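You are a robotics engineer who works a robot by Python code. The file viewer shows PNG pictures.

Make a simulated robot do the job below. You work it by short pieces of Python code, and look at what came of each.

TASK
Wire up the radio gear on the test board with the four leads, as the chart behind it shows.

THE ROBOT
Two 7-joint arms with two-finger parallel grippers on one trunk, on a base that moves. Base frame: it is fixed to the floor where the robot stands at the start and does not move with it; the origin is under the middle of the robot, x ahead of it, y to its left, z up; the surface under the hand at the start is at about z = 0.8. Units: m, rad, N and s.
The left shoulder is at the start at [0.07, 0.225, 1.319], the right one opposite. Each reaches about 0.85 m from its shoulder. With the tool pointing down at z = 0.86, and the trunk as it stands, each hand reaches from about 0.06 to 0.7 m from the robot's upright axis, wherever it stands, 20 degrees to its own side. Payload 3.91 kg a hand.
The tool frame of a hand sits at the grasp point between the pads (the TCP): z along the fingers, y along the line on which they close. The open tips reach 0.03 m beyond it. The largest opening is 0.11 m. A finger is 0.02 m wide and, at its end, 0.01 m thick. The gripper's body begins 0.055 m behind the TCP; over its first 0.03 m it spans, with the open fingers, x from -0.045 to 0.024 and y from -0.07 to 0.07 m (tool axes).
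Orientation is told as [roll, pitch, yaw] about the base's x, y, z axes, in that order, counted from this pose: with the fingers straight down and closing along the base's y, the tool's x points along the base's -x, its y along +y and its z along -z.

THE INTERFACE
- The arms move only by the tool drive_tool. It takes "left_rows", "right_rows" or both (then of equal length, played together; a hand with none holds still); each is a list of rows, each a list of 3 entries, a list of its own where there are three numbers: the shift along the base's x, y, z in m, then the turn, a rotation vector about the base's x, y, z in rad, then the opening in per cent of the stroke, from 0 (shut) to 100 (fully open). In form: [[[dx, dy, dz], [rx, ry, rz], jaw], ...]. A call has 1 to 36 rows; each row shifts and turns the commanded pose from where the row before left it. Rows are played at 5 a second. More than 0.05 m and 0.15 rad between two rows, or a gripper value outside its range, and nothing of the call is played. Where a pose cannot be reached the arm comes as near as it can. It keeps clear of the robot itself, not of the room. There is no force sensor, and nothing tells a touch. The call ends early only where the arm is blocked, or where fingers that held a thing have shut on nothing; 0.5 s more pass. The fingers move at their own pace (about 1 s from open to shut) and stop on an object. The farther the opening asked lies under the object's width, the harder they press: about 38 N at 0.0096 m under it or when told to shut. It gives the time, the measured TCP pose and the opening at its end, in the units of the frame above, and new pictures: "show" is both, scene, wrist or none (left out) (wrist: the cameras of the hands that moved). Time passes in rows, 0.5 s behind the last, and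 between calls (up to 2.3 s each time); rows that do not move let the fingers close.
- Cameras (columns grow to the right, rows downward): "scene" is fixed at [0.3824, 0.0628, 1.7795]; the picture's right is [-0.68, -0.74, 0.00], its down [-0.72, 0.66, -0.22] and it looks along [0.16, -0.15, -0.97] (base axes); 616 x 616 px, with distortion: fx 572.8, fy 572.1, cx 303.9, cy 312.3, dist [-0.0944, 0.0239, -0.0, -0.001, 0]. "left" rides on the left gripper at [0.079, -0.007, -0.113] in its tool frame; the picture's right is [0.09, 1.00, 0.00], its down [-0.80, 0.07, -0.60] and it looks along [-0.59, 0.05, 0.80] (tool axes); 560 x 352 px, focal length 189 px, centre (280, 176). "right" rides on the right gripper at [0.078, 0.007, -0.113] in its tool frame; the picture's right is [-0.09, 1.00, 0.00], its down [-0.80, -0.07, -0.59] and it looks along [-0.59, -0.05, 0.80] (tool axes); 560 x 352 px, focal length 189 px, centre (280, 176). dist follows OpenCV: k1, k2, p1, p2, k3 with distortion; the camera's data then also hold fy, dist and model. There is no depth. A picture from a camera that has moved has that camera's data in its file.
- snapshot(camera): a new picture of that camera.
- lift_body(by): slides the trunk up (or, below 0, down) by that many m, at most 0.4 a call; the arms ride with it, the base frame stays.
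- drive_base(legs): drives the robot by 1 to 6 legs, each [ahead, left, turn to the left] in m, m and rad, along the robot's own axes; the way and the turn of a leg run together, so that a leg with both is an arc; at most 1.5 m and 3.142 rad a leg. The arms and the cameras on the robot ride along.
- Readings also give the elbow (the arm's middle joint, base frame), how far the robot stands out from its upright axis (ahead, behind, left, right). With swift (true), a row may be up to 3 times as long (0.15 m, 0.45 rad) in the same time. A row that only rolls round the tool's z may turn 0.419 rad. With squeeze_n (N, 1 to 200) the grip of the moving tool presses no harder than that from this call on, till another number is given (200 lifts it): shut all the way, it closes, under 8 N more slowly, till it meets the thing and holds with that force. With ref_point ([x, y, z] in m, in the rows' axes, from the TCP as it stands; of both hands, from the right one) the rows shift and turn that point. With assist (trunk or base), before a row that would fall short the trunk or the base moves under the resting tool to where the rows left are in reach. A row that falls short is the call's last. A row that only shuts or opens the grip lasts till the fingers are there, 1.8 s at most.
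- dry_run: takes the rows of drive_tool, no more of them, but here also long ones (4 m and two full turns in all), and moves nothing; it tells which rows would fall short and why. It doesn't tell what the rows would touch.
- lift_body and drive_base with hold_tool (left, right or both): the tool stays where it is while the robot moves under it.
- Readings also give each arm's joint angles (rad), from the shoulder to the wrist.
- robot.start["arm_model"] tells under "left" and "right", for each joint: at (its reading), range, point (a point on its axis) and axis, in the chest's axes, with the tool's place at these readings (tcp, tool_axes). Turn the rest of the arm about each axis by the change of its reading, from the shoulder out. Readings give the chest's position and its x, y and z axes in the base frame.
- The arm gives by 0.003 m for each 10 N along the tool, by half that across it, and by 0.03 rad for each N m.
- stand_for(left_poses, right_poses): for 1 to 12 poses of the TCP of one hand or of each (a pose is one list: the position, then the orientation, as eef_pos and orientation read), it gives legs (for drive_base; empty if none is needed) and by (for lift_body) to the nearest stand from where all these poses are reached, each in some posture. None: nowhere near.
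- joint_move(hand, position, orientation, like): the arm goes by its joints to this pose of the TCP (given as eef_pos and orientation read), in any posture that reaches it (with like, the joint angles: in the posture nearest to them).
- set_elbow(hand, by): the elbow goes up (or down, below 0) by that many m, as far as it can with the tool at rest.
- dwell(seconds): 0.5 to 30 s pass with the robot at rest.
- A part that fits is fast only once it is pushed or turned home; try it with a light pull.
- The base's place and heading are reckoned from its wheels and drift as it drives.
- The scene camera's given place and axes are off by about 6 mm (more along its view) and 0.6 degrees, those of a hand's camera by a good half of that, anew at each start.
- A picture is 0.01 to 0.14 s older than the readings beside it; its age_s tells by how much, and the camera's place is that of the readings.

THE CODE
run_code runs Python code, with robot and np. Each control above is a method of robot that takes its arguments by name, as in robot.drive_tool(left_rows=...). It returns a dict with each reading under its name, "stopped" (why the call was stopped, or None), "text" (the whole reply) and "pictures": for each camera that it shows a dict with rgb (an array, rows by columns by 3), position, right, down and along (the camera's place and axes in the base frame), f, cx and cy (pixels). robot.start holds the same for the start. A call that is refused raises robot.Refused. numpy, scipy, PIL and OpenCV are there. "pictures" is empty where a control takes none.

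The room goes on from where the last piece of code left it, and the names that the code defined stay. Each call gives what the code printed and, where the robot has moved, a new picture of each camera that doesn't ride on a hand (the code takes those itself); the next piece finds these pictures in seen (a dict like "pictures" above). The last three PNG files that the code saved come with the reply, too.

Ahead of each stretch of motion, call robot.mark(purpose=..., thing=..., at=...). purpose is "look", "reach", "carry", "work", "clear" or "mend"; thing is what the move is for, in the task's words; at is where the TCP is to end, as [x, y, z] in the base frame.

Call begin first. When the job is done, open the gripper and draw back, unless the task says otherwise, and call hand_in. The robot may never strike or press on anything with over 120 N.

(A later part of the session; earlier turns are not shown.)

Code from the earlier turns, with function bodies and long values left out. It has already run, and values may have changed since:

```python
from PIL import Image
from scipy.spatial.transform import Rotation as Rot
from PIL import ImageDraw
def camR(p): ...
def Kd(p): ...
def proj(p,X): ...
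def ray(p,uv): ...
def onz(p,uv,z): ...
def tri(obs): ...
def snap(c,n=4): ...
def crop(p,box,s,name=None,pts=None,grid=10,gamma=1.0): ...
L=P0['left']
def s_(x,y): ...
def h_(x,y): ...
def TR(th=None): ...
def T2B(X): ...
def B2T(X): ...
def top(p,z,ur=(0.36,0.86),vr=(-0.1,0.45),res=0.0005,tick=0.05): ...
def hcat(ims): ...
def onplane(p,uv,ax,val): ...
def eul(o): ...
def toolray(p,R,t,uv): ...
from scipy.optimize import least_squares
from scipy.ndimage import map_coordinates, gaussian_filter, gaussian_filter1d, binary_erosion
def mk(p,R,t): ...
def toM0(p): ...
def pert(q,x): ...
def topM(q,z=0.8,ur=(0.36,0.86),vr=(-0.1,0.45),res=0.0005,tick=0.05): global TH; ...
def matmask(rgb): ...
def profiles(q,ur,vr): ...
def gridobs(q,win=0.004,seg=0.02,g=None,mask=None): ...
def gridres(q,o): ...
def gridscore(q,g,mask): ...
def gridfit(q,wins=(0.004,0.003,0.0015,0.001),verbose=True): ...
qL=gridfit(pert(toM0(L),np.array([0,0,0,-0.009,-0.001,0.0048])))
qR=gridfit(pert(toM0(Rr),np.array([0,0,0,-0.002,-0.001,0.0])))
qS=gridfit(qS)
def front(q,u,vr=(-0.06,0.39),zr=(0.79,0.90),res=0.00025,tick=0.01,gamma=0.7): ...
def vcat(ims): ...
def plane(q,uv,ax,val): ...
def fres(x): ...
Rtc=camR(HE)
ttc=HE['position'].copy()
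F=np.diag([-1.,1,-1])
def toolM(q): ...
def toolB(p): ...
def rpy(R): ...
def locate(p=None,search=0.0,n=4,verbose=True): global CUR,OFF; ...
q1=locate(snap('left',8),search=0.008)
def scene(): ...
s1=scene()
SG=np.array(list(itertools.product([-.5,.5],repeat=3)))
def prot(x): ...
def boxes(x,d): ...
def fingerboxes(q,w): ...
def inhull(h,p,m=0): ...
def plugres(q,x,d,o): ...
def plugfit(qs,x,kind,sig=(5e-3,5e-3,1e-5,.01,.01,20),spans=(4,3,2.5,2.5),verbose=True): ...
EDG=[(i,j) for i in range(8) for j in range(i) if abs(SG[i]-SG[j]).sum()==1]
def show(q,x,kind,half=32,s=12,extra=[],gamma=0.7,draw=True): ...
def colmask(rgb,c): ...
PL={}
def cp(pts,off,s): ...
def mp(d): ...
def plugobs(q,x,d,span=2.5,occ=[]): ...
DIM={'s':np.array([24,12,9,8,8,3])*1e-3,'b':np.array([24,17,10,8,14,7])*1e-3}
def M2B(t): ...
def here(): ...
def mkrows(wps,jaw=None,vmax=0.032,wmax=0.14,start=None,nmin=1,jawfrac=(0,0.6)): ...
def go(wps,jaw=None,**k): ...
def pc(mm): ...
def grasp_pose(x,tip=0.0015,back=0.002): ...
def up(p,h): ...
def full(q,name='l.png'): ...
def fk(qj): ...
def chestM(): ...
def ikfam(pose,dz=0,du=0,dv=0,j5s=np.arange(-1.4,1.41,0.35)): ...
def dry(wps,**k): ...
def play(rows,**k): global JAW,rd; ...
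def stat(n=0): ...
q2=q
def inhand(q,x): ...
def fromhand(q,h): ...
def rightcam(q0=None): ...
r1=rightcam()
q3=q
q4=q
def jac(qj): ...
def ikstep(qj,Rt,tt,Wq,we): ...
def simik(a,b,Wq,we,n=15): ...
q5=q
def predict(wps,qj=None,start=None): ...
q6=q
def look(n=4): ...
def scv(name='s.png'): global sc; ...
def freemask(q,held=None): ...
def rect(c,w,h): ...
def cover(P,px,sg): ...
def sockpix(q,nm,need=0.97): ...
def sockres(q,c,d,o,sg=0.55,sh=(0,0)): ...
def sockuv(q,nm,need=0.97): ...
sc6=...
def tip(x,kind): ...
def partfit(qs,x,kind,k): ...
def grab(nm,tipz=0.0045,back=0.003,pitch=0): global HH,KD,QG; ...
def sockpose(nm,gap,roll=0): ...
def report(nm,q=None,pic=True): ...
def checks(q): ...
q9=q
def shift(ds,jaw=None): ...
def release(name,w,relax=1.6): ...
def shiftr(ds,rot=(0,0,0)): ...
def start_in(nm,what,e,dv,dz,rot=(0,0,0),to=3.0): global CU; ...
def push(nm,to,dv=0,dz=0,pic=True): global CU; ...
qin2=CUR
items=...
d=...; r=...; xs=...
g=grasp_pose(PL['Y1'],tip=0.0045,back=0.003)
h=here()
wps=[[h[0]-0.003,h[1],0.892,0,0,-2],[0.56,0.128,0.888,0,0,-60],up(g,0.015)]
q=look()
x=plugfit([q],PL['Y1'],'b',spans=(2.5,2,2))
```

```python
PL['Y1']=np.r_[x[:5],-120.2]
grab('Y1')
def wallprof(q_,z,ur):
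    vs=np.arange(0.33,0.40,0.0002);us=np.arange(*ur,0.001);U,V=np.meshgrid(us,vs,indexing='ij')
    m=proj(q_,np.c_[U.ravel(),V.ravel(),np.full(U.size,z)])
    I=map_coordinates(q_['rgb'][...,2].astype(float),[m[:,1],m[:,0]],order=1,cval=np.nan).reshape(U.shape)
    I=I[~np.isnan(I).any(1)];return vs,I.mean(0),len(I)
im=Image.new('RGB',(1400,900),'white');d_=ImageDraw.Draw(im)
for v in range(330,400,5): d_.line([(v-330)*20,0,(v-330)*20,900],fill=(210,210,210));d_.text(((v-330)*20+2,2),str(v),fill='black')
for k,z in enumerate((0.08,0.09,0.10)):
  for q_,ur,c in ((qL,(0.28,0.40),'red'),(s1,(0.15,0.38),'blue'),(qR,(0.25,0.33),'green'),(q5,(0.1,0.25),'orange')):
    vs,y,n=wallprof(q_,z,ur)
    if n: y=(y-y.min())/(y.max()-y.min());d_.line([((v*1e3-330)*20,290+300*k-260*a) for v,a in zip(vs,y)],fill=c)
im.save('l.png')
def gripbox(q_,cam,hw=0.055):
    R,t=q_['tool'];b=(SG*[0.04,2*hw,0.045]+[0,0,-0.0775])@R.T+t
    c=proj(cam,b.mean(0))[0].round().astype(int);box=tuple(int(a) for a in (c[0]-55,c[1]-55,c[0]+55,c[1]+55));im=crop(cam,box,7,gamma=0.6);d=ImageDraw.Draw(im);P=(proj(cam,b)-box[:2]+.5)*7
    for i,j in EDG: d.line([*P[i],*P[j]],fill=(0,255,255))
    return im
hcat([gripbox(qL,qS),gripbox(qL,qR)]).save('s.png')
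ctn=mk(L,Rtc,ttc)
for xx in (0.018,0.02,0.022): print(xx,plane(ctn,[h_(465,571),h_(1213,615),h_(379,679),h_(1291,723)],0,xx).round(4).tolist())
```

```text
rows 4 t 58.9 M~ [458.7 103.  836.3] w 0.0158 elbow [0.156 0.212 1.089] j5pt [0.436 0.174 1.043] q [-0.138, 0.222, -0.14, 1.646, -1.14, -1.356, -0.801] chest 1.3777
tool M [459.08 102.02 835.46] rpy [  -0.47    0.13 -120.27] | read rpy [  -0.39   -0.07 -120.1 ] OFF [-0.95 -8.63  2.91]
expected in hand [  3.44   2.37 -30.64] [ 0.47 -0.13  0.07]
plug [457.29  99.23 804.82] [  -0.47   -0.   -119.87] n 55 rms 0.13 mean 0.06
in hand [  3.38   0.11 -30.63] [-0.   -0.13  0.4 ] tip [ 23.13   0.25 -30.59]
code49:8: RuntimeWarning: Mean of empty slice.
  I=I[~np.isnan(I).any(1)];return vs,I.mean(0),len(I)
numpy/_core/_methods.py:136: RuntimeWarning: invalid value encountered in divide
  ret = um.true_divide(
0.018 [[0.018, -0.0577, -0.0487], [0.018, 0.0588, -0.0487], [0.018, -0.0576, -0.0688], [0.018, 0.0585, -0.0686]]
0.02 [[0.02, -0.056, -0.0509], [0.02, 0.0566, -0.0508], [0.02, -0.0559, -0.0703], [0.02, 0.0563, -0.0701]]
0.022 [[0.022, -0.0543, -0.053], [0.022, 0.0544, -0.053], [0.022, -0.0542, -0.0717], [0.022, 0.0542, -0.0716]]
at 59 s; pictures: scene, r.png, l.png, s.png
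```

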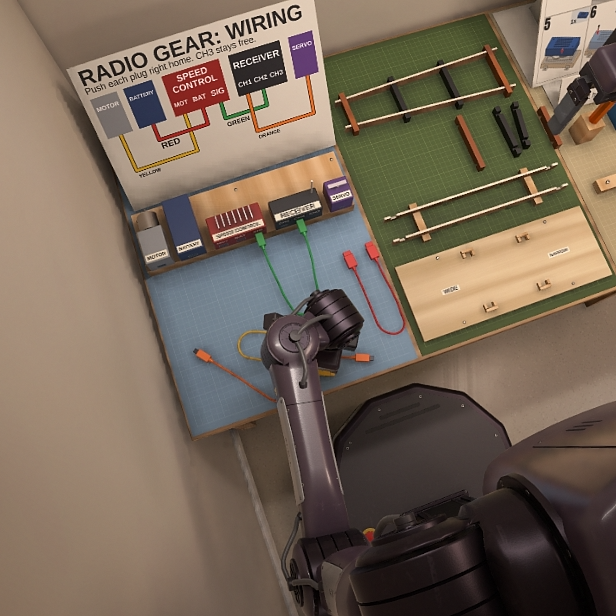

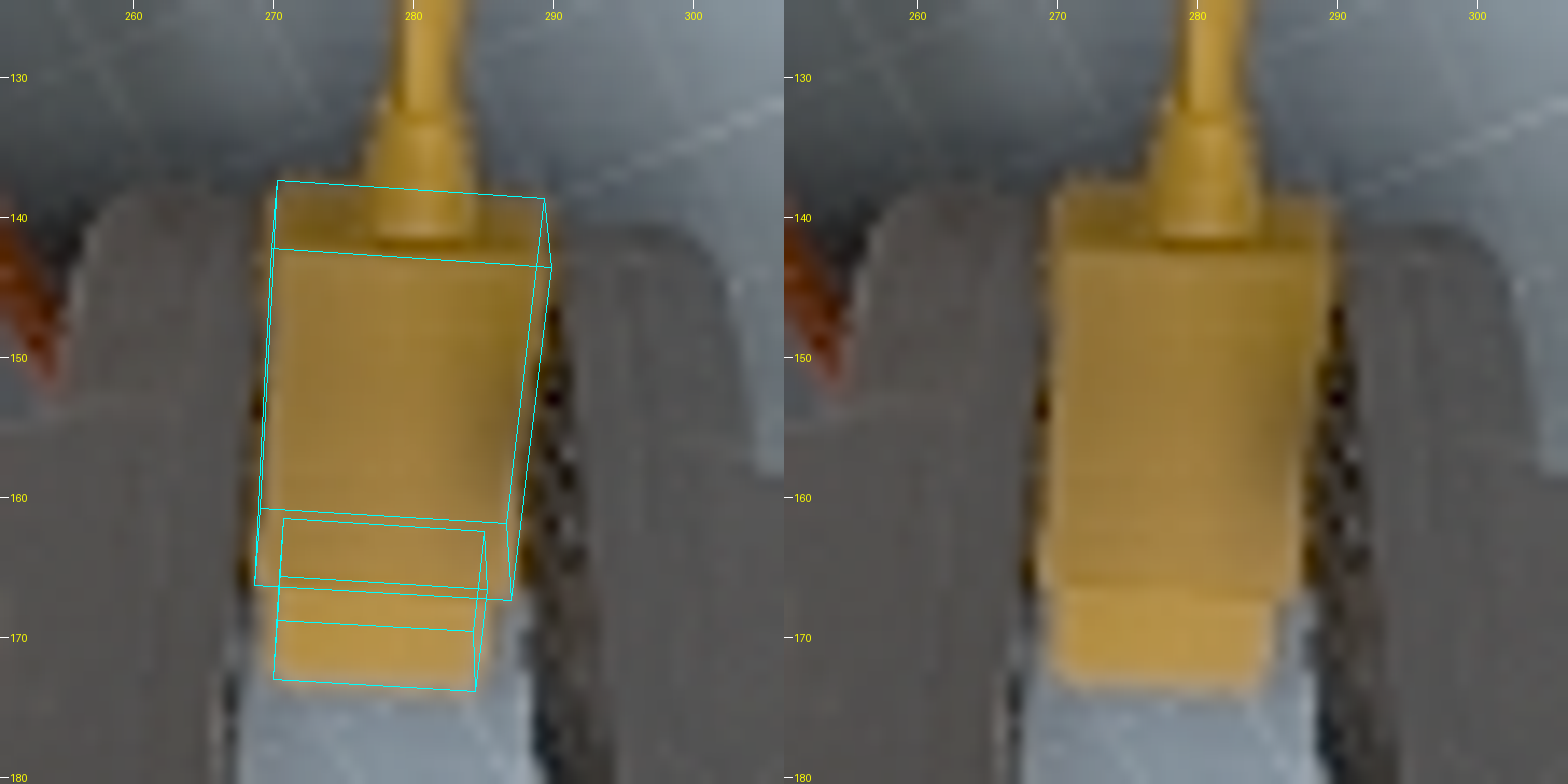

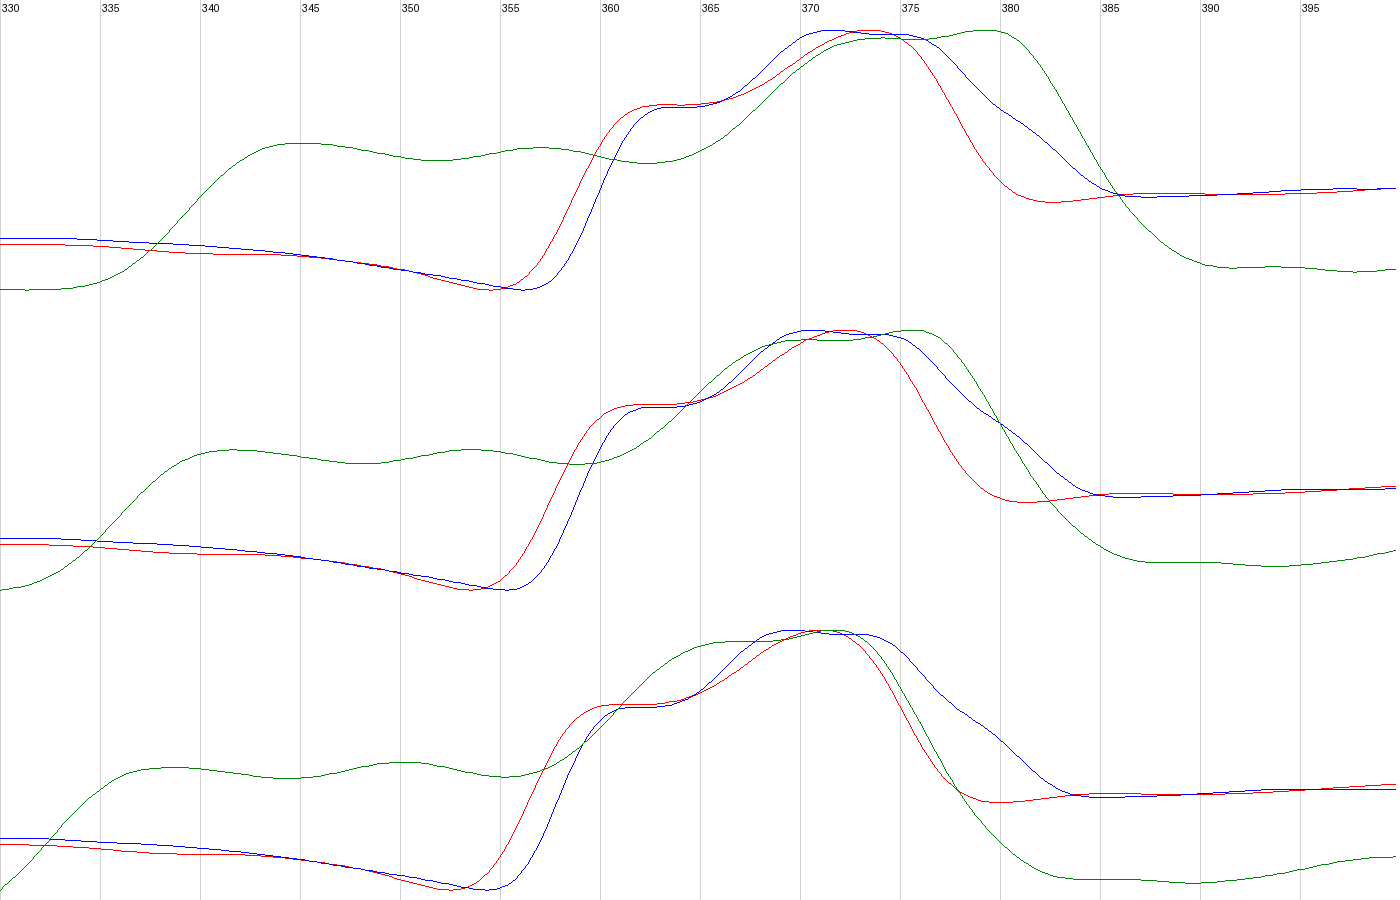

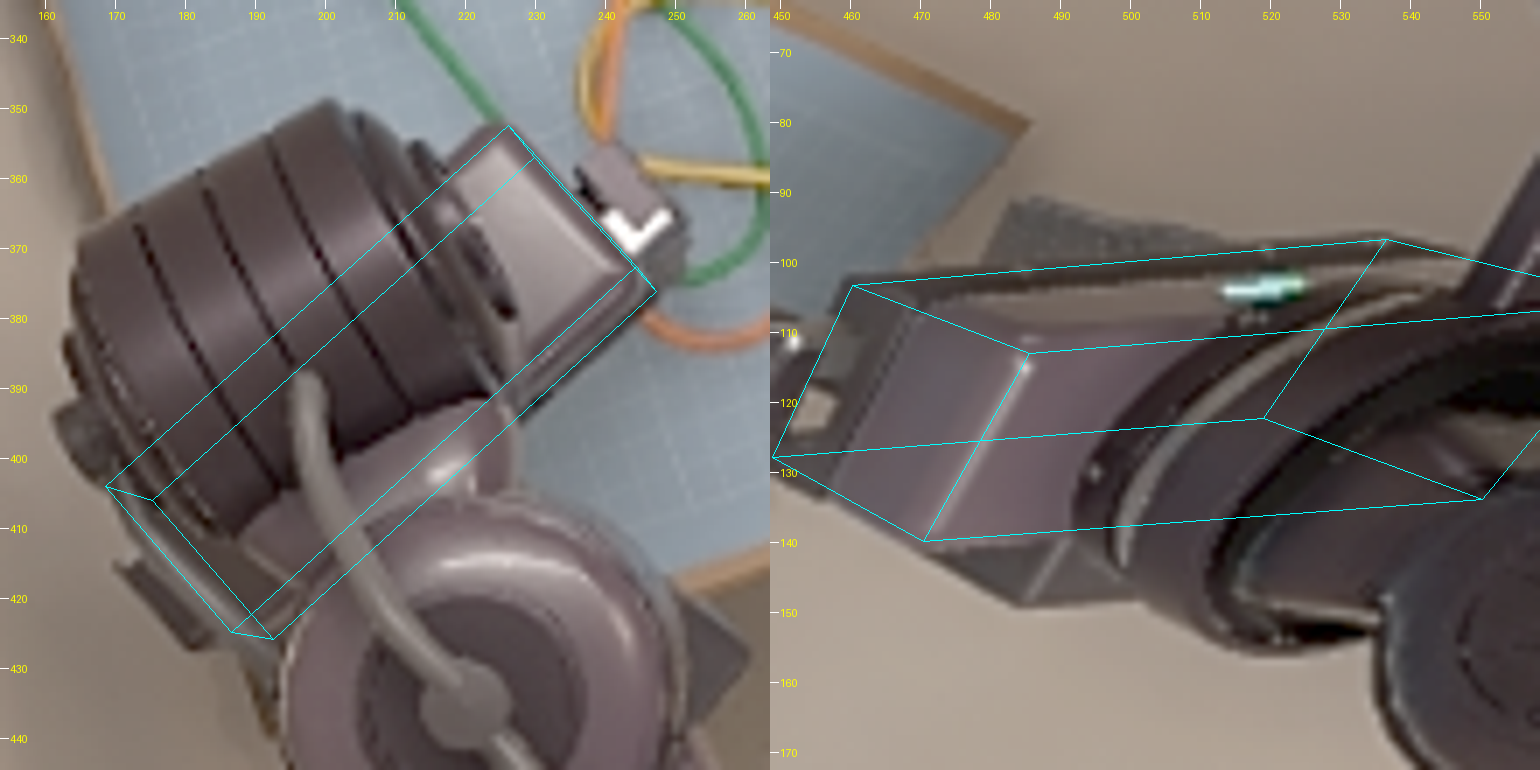

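```python
wps=[[0.470,0.104,0.868,0,0,-112],[0.525,0.135,0.922,0,0,-75],[0.585,0.20,0.950,0,0,-28],[0.622,0.275,0.972,0,0,14]]
pre=sockpose('MOTOR',0.006,roll=1.5)
w2=[[0.638,0.305,0.92,0.5,0,6],pre]
dry(wps+w2);predict(wps);predict(wps+w2)
robot.mark(purpose='carry',thing='yellow lead to the motor',at=M2B(pre))
r=robot.dry_run(left_rows=mkrows(wps)[0]);print(r['text'])
if 'every row' in r['text']:
    go(wps)
    q=look();full(q);scv()
    r2=mk(snap('right'),camR(r1),r1['position']);crop(r2,(380,0,560,140),8,'r.png')
```

```text
14 every row is in reach
pred [ 0.32  0.03  0.39  1.48 -0.41 -1.81  0.26] elbow [0.289 0.166 1.102] j5pt [0.549 0.276 1.144] vmin [0.097 0.171] vmax [0.209 0.276]
pred [ 0.43  0.23  0.28  0.98 -0.47 -1.44  0.1 ] elbow [0.316 0.224 1.125] j5pt [0.577 0.328 1.074] vmin [0.097 0.171] vmax [0.224 0.328]
every row is in reach
STOPPED time_s: 60.8
left_eef_pos: [0.4672, -0.0816, 0.8315]
left_orientation: [-0.01, 0.0, -2.512]
left_width: 0.0158
left_joint angles: [0.276, 0.653, -0.827, 1.63, -1.257, -0.894, -0.096]
left_elbow: [0.3685, 0.197, 1.1427]
right_eef_pos: [0.419, -0.501, 1.1714]
right_orientation: [0.002, 0.002, -0.407]
right_width: 0.1101
right_joint angles: [-0.714, 2.553, 0.604, 1.922, -0.962, 0.508, 2.719]
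right_elbow: [0.1506, -0.5566, 1.5637]
left joints allow a turn about the tool's z of: [3.665, -5.934]
trunk travel left (down, up): [-0.873, 0.067]
robot x, y, heading: [0.0725, -0.1068, -0.402]
stands out: [0.522, 0.265, 0.477, 0.461]
chest position: [0.078, -0.1099, 1.3784]
chest axes: [[0.9183, -0.3958, -0.0034], [0.3959, 0.9183, 0.0002], [0.003, -0.0016, 1.0]]
stopped in row 1 (left hand): the arm was blocked; the commanded pose is now the measured one
Traceback (most recent call last):
  File "code50", line 9, in <module>
    go(wps)
    ~~^^^^^
  File "code16", line 33, in go
    def go(wps,jaw=None,**k): return play(mkrows(wps,jaw,**k)[0])
                                     ~~~~^^^^^^^^^^^^^^^^^^^^^^^^
  File "code20", line 6, in play
    if rd['stopped'] or 'out of reach' in rd['text']: print('STOPPED',rd['text']);raise RuntimeError('short')
                                                                                  ^^^^^^^^^^^^^^^^^^^^^^^^^^^
RuntimeError: short
at 61 s; pictures: scene
```

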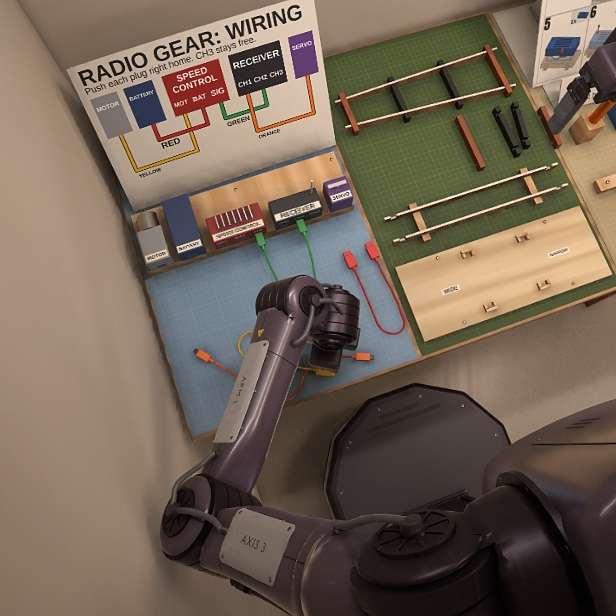

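```python
stat()
ikfam(here(),j5s=[-1.2,-1.1,-0.9,-0.6,-0.3,0,0.3,0.6])
robot.mark(purpose='mend',thing='elbow away from the wall',at=M2B(here()))
rd=robot.set_elbow(hand='left',by=-0.055);print(rd['text']);stat()
q=look();full(q);report('MOTOR')
```

```text
rows 0 t 60.8 M~ [460.  102.8 834.4] w 0.0158 elbow [0.258 0.319 1.147] j5pt [0.481 0.154 1.075] q [0.276, 0.653, -0.827, 1.63, -1.257, -0.894, -0.096] chest 1.3784
   [-0.1   0.25 -0.18  1.62 -1.2  -1.33 -0.71] elbow [0.169 0.218 1.089] j5pt [0.447 0.172 1.044] ok
   [-0.14  0.2  -0.13  1.64 -1.1  -1.38 -0.86] elbow [0.157 0.205 1.087] j5pt [0.437 0.17  1.04 ] ok
   [-0.19  0.15 -0.09  1.68 -0.9  -1.42 -1.09] elbow [0.141 0.19  1.086] j5pt [0.421 0.164 1.037] ok
   [-0.25  0.1  -0.09  1.72 -0.6  -1.44 -1.39] elbow [0.124 0.177 1.087] j5pt [0.404 0.149 1.036] ok
   [-0.28  0.08 -0.12  1.74 -0.3  -1.45 -1.66] elbow [0.115 0.169 1.088] j5pt [0.393 0.132 1.035] ok
   [-0.29  0.06 -0.17  1.75  0.   -1.46 -1.93] elbow [0.111 0.161 1.089] j5pt [0.387 0.114 1.035] ok
   [-0.29  0.03 -0.21  1.74  0.3  -1.45 -2.19] elbow [0.112 0.153 1.088] j5pt [0.386 0.094 1.035] ok
   [-0.27 -0.   -0.24  1.72  0.6  -1.44 -2.46] elbow [0.118 0.142 1.087] j5pt [0.391 0.074 1.035] ok
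time_s: 62.0
left_eef_pos: [0.4671, -0.0814, 0.8315]
left_orientation: [-0.008, 0.0, -2.51]
left_width: 0.0158
left_joint angles: [-0.037, 0.354, -0.293, 1.618, -1.307, -1.236, -0.49]
left_elbow: [0.2743, 0.1587, 1.0945]
right_eef_pos: [0.4193, -0.499, 1.1717]
right_orientation: [0.002, 0.002, -0.407]
right_width: 0.1101
right_joint angles: [-0.714, 2.553, 0.604, 1.92, -0.962, 0.508, 2.717]
right_elbow: [0.1516, -0.5564, 1.5625]
trunk travel left (down, up): [-0.873, 0.067]
robot x, y, heading: [0.0724, -0.1067, -0.402]
stands out: [0.521, 0.265, 0.393, 0.461]
chest position: [0.0784, -0.1098, 1.3766]
chest axes: [[0.9184, -0.3955, -0.0027], [0.3955, 0.9184, 0.0006], [0.0022, -0.0016, 1.0]]
rows 0 t 62.0 M~ [459.9 103.  834.4] w 0.0158 elbow [0.187 0.247 1.096] j5pt [0.46  0.173 1.051] q [-0.037, 0.354, -0.293, 1.618, -1.307, -1.236, -0.49] chest 1.3766
tool M [459.12 101.34 836.13] rpy [  -0.63    0.08 -120.33] | read rpy [  -0.53    0.05 -120.17] OFF [-1.62 -9.32  4.16]
tip-socket mm [-232.45 -244.73  -37.41] plug rpy [  -0.63   -0.04 -119.93]
at 62 s; pictures: scene, l.png, r.png
```

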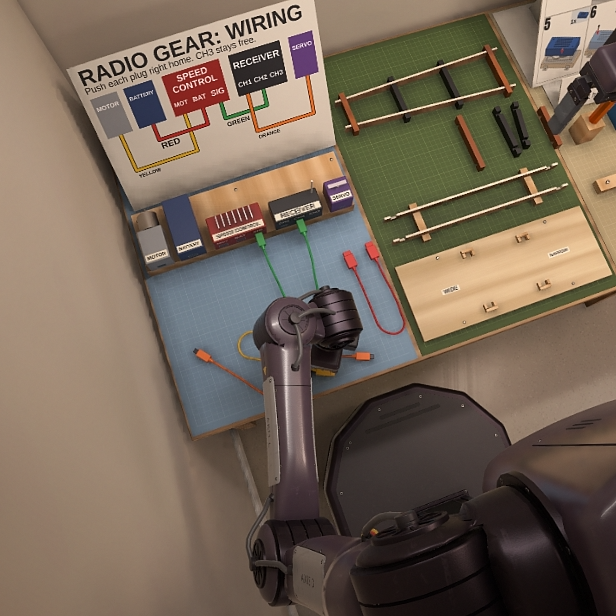

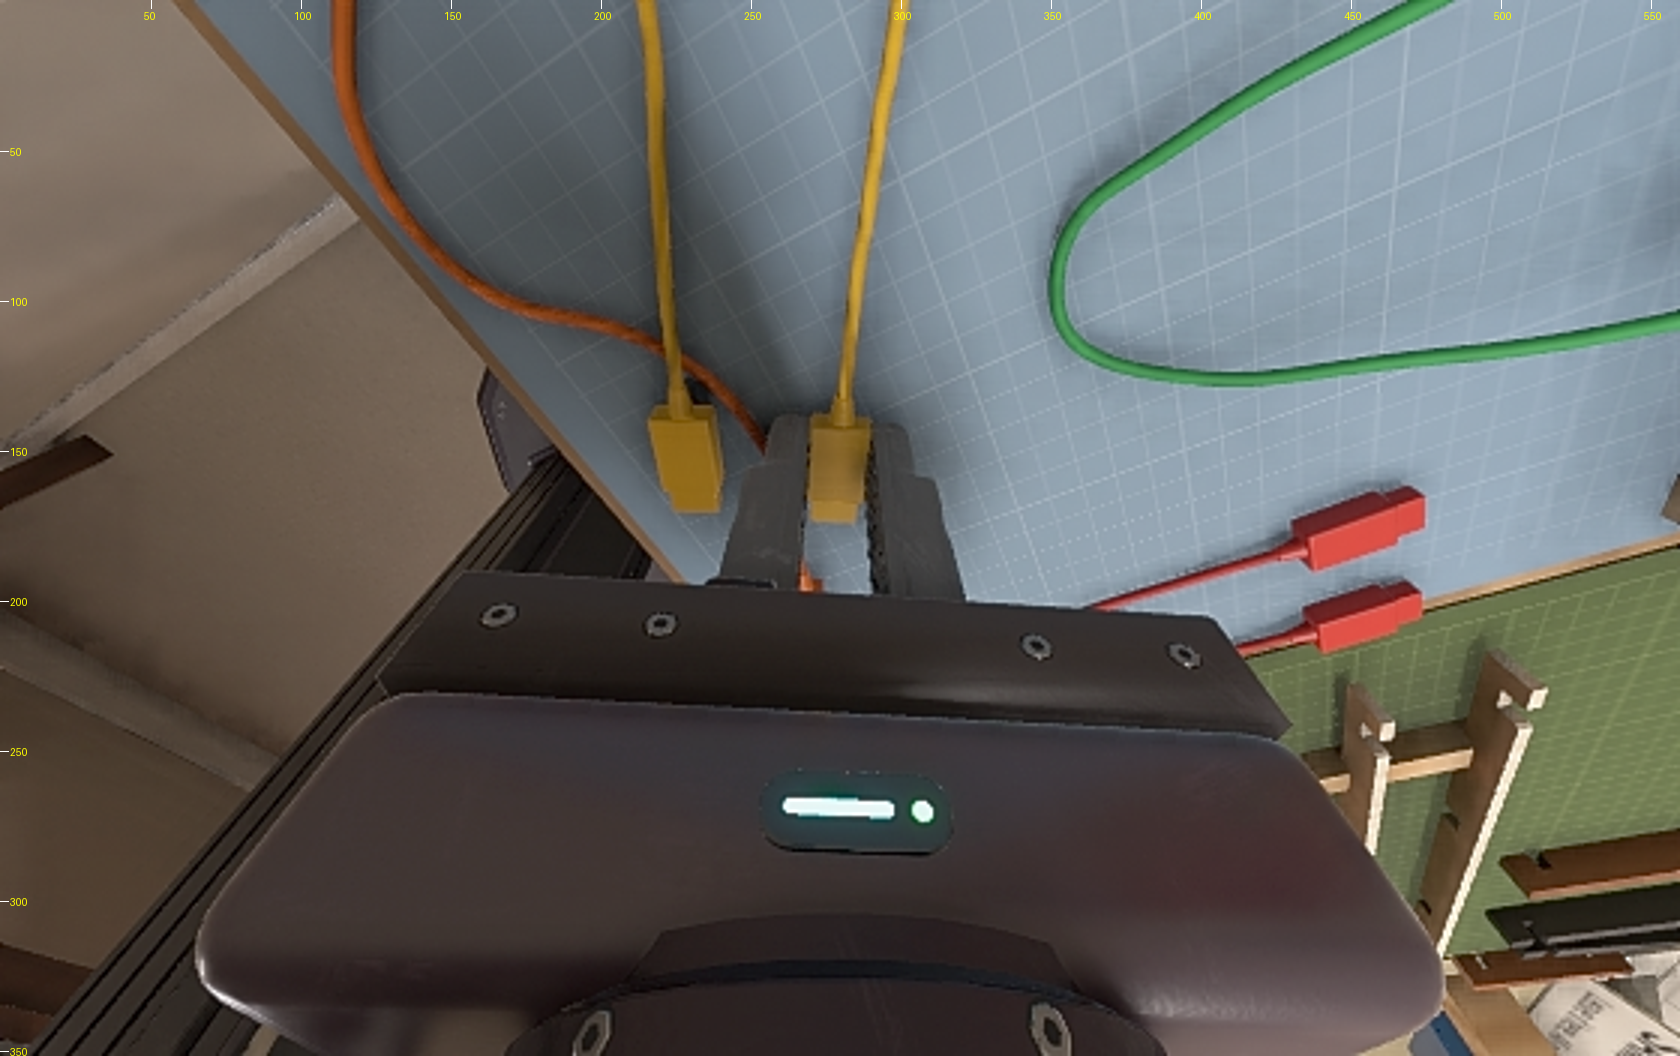

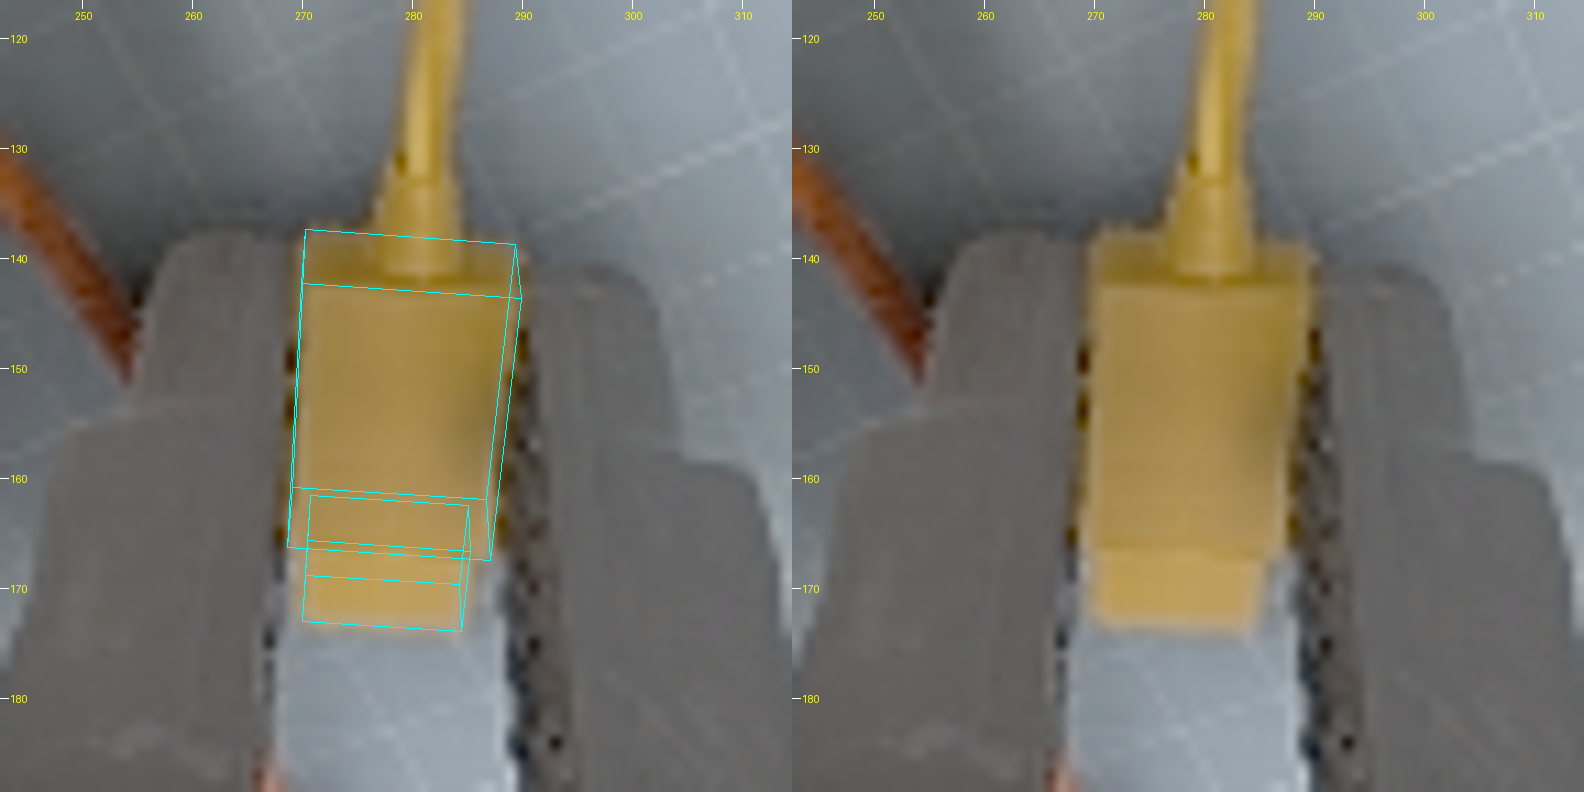

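```python
def predict(wps,qj=None,start=None,verbose=False):
    Q=mkrows(wps,start=start)[1];Rc,tc=chestM();qj=np.array(rd['left_joint angles'] if qj is None else qj)
    A=[]
    for p in Q:
        Rt=Rot.from_euler('xyz',p[3:],degrees=True).as_matrix()@F
        qj=ikstep(qj,Rc.T@Rt,(p[:3]-tc)@Rc,np.ones(7),0);P=fk(qj)[2]@Rc.T+tc;A.append(np.r_[qj,P[3,:2],P[4,1]])
    A=np.array(A);m=(A[:,1]+0.082+0.5*np.maximum(0,A[:,0]-0.3)).min()
    if verbose: print(np.c_[Q[:,[0,1,2,5]],A].round(3))
    print('pred',qj.round(2),'body margin %.3f'%m,'elbow vmax %.3f'%A[:,8].max(),'j5pt vmax %.3f'%A[:,9].max(),'j5 min %.2f'%A[:,4].min(),'j6 min %.2f'%A[:,5].min())
    return m>0.045 and A[:,8].max()<0.28 and A[:,9].max()<0.338 and A[:,4].min()>-1.4 and A[:,5].min()>-1.9
wps=[[0.474,0.098,0.858,0,0,-110],[0.525,0.102,0.872,0,0,-82],[0.58,0.135,0.882,0,0,-50],[0.615,0.195,0.895,0,0,-18],[0.625,0.25,0.925,0,0,5]]
wps2=[[0.624,0.28,0.97,0,0,16]]
print(predict(wps+wps2+w2,verbose=True))
```

```text
[[   0.459    0.101    0.836 -120.328   -0.021    0.344   -0.294    1.596
    -1.313   -1.241   -0.491    0.191    0.243    0.171]
 [   0.463    0.1      0.843 -117.806   -0.02     0.312   -0.255    1.599
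    -1.363   -1.271   -0.436    0.192    0.235    0.171]
 [   0.471    0.098    0.856 -111.671   -0.008    0.23    -0.166    1.594
    -1.479   -1.344   -0.304    0.196    0.213    0.171]
 [   0.485    0.098    0.863 -103.717    0.023    0.153   -0.086    1.557
    -1.553   -1.416   -0.178    0.205    0.192    0.172]
 [   0.499    0.099    0.867  -95.762    0.058    0.097   -0.024    1.514
    -1.572   -1.473   -0.085    0.216    0.176    0.174]
 [   0.514    0.101    0.87   -87.807    0.091    0.061    0.019    1.476
    -1.543   -1.512   -0.018    0.225    0.166    0.175]
 [   0.529    0.103    0.873  -79.851    0.12     0.038    0.05     1.445
    -1.489   -1.539    0.038    0.234    0.16     0.177]
 [   0.543    0.108    0.875  -71.896    0.149    0.029    0.073    1.416
    -1.423   -1.553    0.088    0.243    0.158    0.181]
 [   0.558    0.117    0.878  -63.941    0.178    0.031    0.094    1.386
    -1.354   -1.557    0.137    0.251    0.159    0.188]
 [   0.571    0.127    0.88   -55.986    0.205    0.035    0.115    1.359
    -1.287   -1.56     0.187    0.259    0.161    0.196]
 [   0.583    0.138    0.883  -48.031    0.227    0.038    0.139    1.337
    -1.223   -1.565    0.238    0.265    0.162    0.204]
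 [   0.593    0.151    0.885  -40.076    0.248    0.044    0.164    1.317
    -1.161   -1.569    0.289    0.271    0.164    0.213]
 [   0.603    0.166    0.888  -32.121    0.268    0.052    0.192    1.297
    -1.101   -1.573    0.338    0.277    0.167    0.224]
 [   0.61     0.182    0.892  -24.166    0.286    0.059    0.224    1.282
    -1.045   -1.58     0.388    0.281    0.17     0.236]
 [   0.616    0.199    0.896  -16.21     0.299    0.063    0.263    1.277
    -0.993   -1.594    0.438    0.285    0.172    0.248]
 [   0.621    0.217    0.904   -8.255    0.314    0.063    0.309    1.279
    -0.947   -1.617    0.486    0.289    0.173    0.261]
 [   0.624    0.237    0.915   -0.3      0.331    0.059    0.364    1.291
    -0.905   -1.653    0.531    0.293    0.173    0.275]
 [   0.625    0.256    0.933    7.643    0.35     0.041    0.434    1.328
    -0.87    -1.715    0.571    0.298    0.169    0.288]
 [   0.624    0.271    0.961   14.19     0.379    0.009    0.508    1.389
    -0.844   -1.806    0.595    0.306    0.16     0.296]
 [   0.628    0.292    0.954   12.663    0.4      0.06     0.516    1.322
    -0.854   -1.767    0.561    0.311    0.176    0.316]
 [   0.636    0.303    0.926    7.021    0.411    0.154    0.442    1.181
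    -0.871   -1.638    0.525    0.313    0.202    0.331]
 [   0.644    0.315    0.898    2.61     0.436    0.25     0.332    1.029
    -0.848   -1.493    0.483    0.317    0.228    0.344]
 [   0.649    0.323    0.88     0.366    0.463    0.3      0.252    0.93
    -0.808   -1.401    0.441    0.323    0.241    0.349]
 [   0.651    0.325    0.874   -0.398    0.475    0.316    0.222    0.892
    -0.787   -1.367    0.421    0.325    0.245    0.35 ]]
pred [ 0.48  0.32  0.22  0.89 -0.79 -1.37  0.42] body margin 0.111 elbow vmax 0.245 j5pt vmax 0.350 j5 min -1.57 j6 min -1.81
False
at 62 s; pictures: none, as the robot has not moved
```

```python
rd=robot.set_elbow(hand='left',by=-0.02);print(rd['text'][-200:]);stat()
q=look()
print(predict(wps+wps2+w2,verbose=True))
```

```text
g: [0.0724, -0.1068, -0.402]
stands out: [0.521, 0.265, 0.37, 0.461]
chest position: [0.0782, -0.1097, 1.377]
chest axes: [[0.9185, -0.3955, -0.0026], [0.3955, 0.9185, 0.0006], [0.0021, -0.0016, 1.0]]
rows 0 t 62.6 M~ [459.2 102.2 835.7] w 0.0158 elbow [0.173 0.228 1.092] j5pt [0.449 0.173 1.048] q [-0.086, 0.284, -0.209, 1.627, -1.255, -1.304, -0.623] chest 1.377
tool M [459.16 101.28 836.25] rpy [  -0.71    0.23 -120.41] | read rpy [  -0.67    0.14 -120.21] OFF [-2.33 -9.03  4.13]
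[[   0.459    0.101    0.836 -120.415   -0.067    0.274   -0.21     1.604
    -1.258   -1.313   -0.625    0.177    0.225    0.171]
 [   0.463    0.1      0.843 -117.894   -0.069    0.235   -0.165    1.61
    -1.298   -1.348   -0.587    0.177    0.214    0.172]
 [   0.471    0.098    0.856 -111.76    -0.064    0.14    -0.065    1.615
    -1.375   -1.434   -0.507    0.178    0.188    0.172]
 [   0.484    0.098    0.863 -103.801   -0.042    0.067    0.006    1.598
    -1.376   -1.502   -0.443    0.185    0.168    0.172]
 [   0.499    0.099    0.867  -95.842   -0.014    0.03     0.041    1.574
    -1.327   -1.539   -0.391    0.193    0.158    0.171]
 [   0.514    0.101    0.87   -87.882    0.018    0.013    0.057    1.547
    -1.26    -1.558   -0.335    0.203    0.153    0.171]
 [   0.529    0.103    0.873  -79.922    0.048    0.003    0.067    1.521
    -1.189   -1.571   -0.276    0.212    0.15     0.17 ]
 [   0.543    0.108    0.875  -71.963    0.08     0.       0.079    1.493
    -1.12    -1.578   -0.218    0.221    0.15     0.173]
 [   0.558    0.117    0.878  -64.003    0.112    0.002    0.094    1.462
    -1.052   -1.581   -0.161    0.231    0.151    0.178]
 [   0.571    0.127    0.88   -56.044    0.142    0.006    0.111    1.434
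    -0.987   -1.582   -0.106    0.24     0.152    0.184]
 [   0.583    0.138    0.883  -48.084    0.168    0.01     0.129    1.41
    -0.923   -1.585   -0.049    0.247    0.154    0.191]
 [   0.593    0.15     0.885  -40.124    0.192    0.016    0.149    1.388
    -0.861   -1.588    0.007    0.254    0.156    0.199]
 [   0.602    0.166    0.888  -32.165    0.216    0.025    0.174    1.366
    -0.801   -1.59     0.061    0.261    0.159    0.209]
 [   0.61     0.182    0.892  -24.205    0.237    0.033    0.201    1.349
    -0.744   -1.595    0.114    0.267    0.162    0.22 ]
 [   0.616    0.199    0.896  -16.246    0.253    0.039    0.233    1.341
    -0.69    -1.605    0.168    0.271    0.164    0.232]
 [   0.621    0.217    0.904   -8.286    0.269    0.043    0.269    1.34
    -0.639   -1.623    0.219    0.276    0.167    0.244]
 [   0.624    0.236    0.915   -0.326    0.287    0.047    0.311    1.349
    -0.591   -1.651    0.268    0.28     0.168    0.257]
 [   0.625    0.256    0.933    7.622    0.304    0.043    0.361    1.382
    -0.547   -1.702    0.315    0.285    0.168    0.27 ]
 [   0.624    0.271    0.961   14.178    0.327    0.031    0.408    1.439
    -0.513   -1.779    0.35     0.291    0.165    0.279]
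 [   0.628    0.292    0.954   12.673    0.351    0.068    0.431    1.376
    -0.528   -1.748    0.311    0.297    0.177    0.298]
 [   0.636    0.303    0.926    7.026    0.371    0.129    0.401    1.244
    -0.559   -1.645    0.258    0.302    0.194    0.312]
 [   0.644    0.315    0.898    2.612    0.401    0.197    0.345    1.097
    -0.567   -1.53     0.215    0.309    0.214    0.325]
 [   0.649    0.323    0.88     0.366    0.428    0.239    0.296    0.996
    -0.557   -1.453    0.187    0.315    0.225    0.331]
 [   0.651    0.325    0.874   -0.398    0.441    0.254    0.276    0.956
    -0.549   -1.424    0.175    0.318    0.229    0.334]]
pred [ 0.44  0.25  0.28  0.96 -0.55 -1.42  0.17] body margin 0.082 elbow vmax 0.229 j5pt vmax 0.334 j5 min -1.38 j6 min -1.78
True
at 63 s; pictures: scene
```

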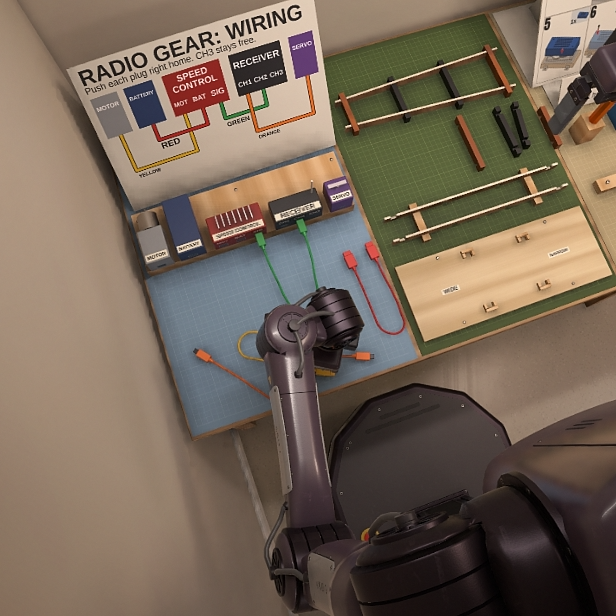

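```python
wps=[[0.474,0.098,0.843,0,0,-106],[0.494,0.097,0.853,0,0,-88],[0.535,0.105,0.868,0,0,-68],[0.582,0.137,0.881,0,0,-42],[0.615,0.195,0.892,0,0,-14]]
wps2=[[0.625,0.25,0.925,0,0,6],[0.624,0.28,0.97,0,0,16]]
print(predict(wps,verbose=True));print(predict(wps+wps2+w2))
```

```text
[[   0.459    0.101    0.836 -120.415   -0.067    0.274   -0.21     1.604
    -1.258   -1.313   -0.625    0.177    0.225    0.171]
 [   0.462    0.101    0.837 -117.992   -0.068    0.26    -0.195    1.603
    -1.253   -1.323   -0.603    0.177    0.221    0.171]
 [   0.468    0.099    0.84  -112.103   -0.07     0.226   -0.162    1.6
    -1.236   -1.349   -0.552    0.176    0.212    0.171]
 [   0.476    0.098    0.844 -104.469   -0.068    0.181   -0.118    1.595
    -1.214   -1.388   -0.487    0.177    0.199    0.17 ]
 [   0.483    0.097    0.848  -96.832   -0.064    0.136   -0.077    1.591
    -1.184   -1.43    -0.427    0.178    0.187    0.168]
 [   0.492    0.097    0.852  -89.195   -0.055    0.097   -0.043    1.586
    -1.144   -1.468   -0.37     0.181    0.176    0.166]
 [   0.506    0.098    0.858  -81.558   -0.032    0.06    -0.01     1.571
    -1.097   -1.504   -0.319    0.188    0.166    0.165]
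 [   0.522    0.102    0.864  -73.921    0.004    0.031    0.021    1.546
    -1.043   -1.535   -0.272    0.199    0.158    0.166]
 [   0.538    0.106    0.869  -66.284    0.04     0.014    0.043    1.52
    -0.984   -1.556   -0.22     0.209    0.153    0.167]
 [   0.553    0.113    0.873  -58.647    0.075    0.007    0.063    1.493
    -0.922   -1.568   -0.168    0.22     0.151    0.17 ]
 [   0.567    0.123    0.877  -51.01     0.109    0.005    0.084    1.464
    -0.862   -1.577   -0.116    0.23     0.151    0.176]
 [   0.58     0.135    0.88   -43.373    0.14     0.007    0.106    1.438
    -0.803   -1.583   -0.063    0.239    0.152    0.183]
 [   0.591    0.148    0.884  -35.736    0.166    0.01     0.128    1.416
    -0.745   -1.588   -0.01     0.247    0.154    0.191]
 [   0.6      0.162    0.887  -28.099    0.192    0.017    0.153    1.393
    -0.689   -1.591    0.042    0.254    0.156    0.201]
 [   0.609    0.179    0.89   -20.462    0.216    0.027    0.18     1.37
    -0.634   -1.593    0.092    0.261    0.16     0.212]
 [   0.613    0.191    0.891  -15.762    0.23     0.034    0.198    1.357
    -0.602   -1.594    0.122    0.265    0.162    0.22 ]
 [   0.615    0.195    0.892  -14.       0.235    0.036    0.205    1.351
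    -0.589   -1.594    0.134    0.266    0.163    0.223]]
pred [ 0.24  0.04  0.2   1.35 -0.59 -1.59  0.13] body margin 0.087 elbow vmax 0.225 j5pt vmax 0.223 j5 min -1.26 j6 min -1.59
True
pred [ 0.43  0.24  0.28  0.97 -0.49 -1.43  0.11] body margin 0.087 elbow vmax 0.225 j5pt vmax 0.329 j5 min -1.26 j6 min -1.77
True
at 63 s; pictures: none, as the robot has not moved
```

```python
def go(wps,jaw=None,**k):
    if not predict(wps,start=k.get('start')): raise RuntimeError('posture check')
    return play(mkrows(wps,jaw,**k)[0])
robot.mark(purpose='carry',thing='yellow lead to the motor',at=M2B(pre))
go(wps)
q=look();full(q);scv()
print(predict(wps2+w2))
```

```text
pred [ 0.24  0.04  0.2   1.35 -0.59 -1.59  0.13] body margin 0.087 elbow vmax 0.225 j5pt vmax 0.223 j5 min -1.26 j6 min -1.59
rows 16 t 66.1 M~ [613.4 196.4 892.1] w 0.0158 elbow [0.259 0.162 1.093] j5pt [0.538 0.224 1.081] q [0.213, 0.031, 0.215, 1.384, -0.578, -1.602, 0.117] chest 1.3776
tool M [613.31 195.02 891.29] rpy [ -0.01   0.24 -13.88] | read rpy [  0.14   0.14 -13.67] OFF [ -2.21 -11.46   2.85]
pred [ 0.44  0.24  0.29  0.97 -0.47 -1.44  0.09] body margin 0.118 elbow vmax 0.223 j5pt vmax 0.328 j5 min -0.57 j6 min -1.79
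True
at 66 s; pictures: scene, l.png, s.png
```

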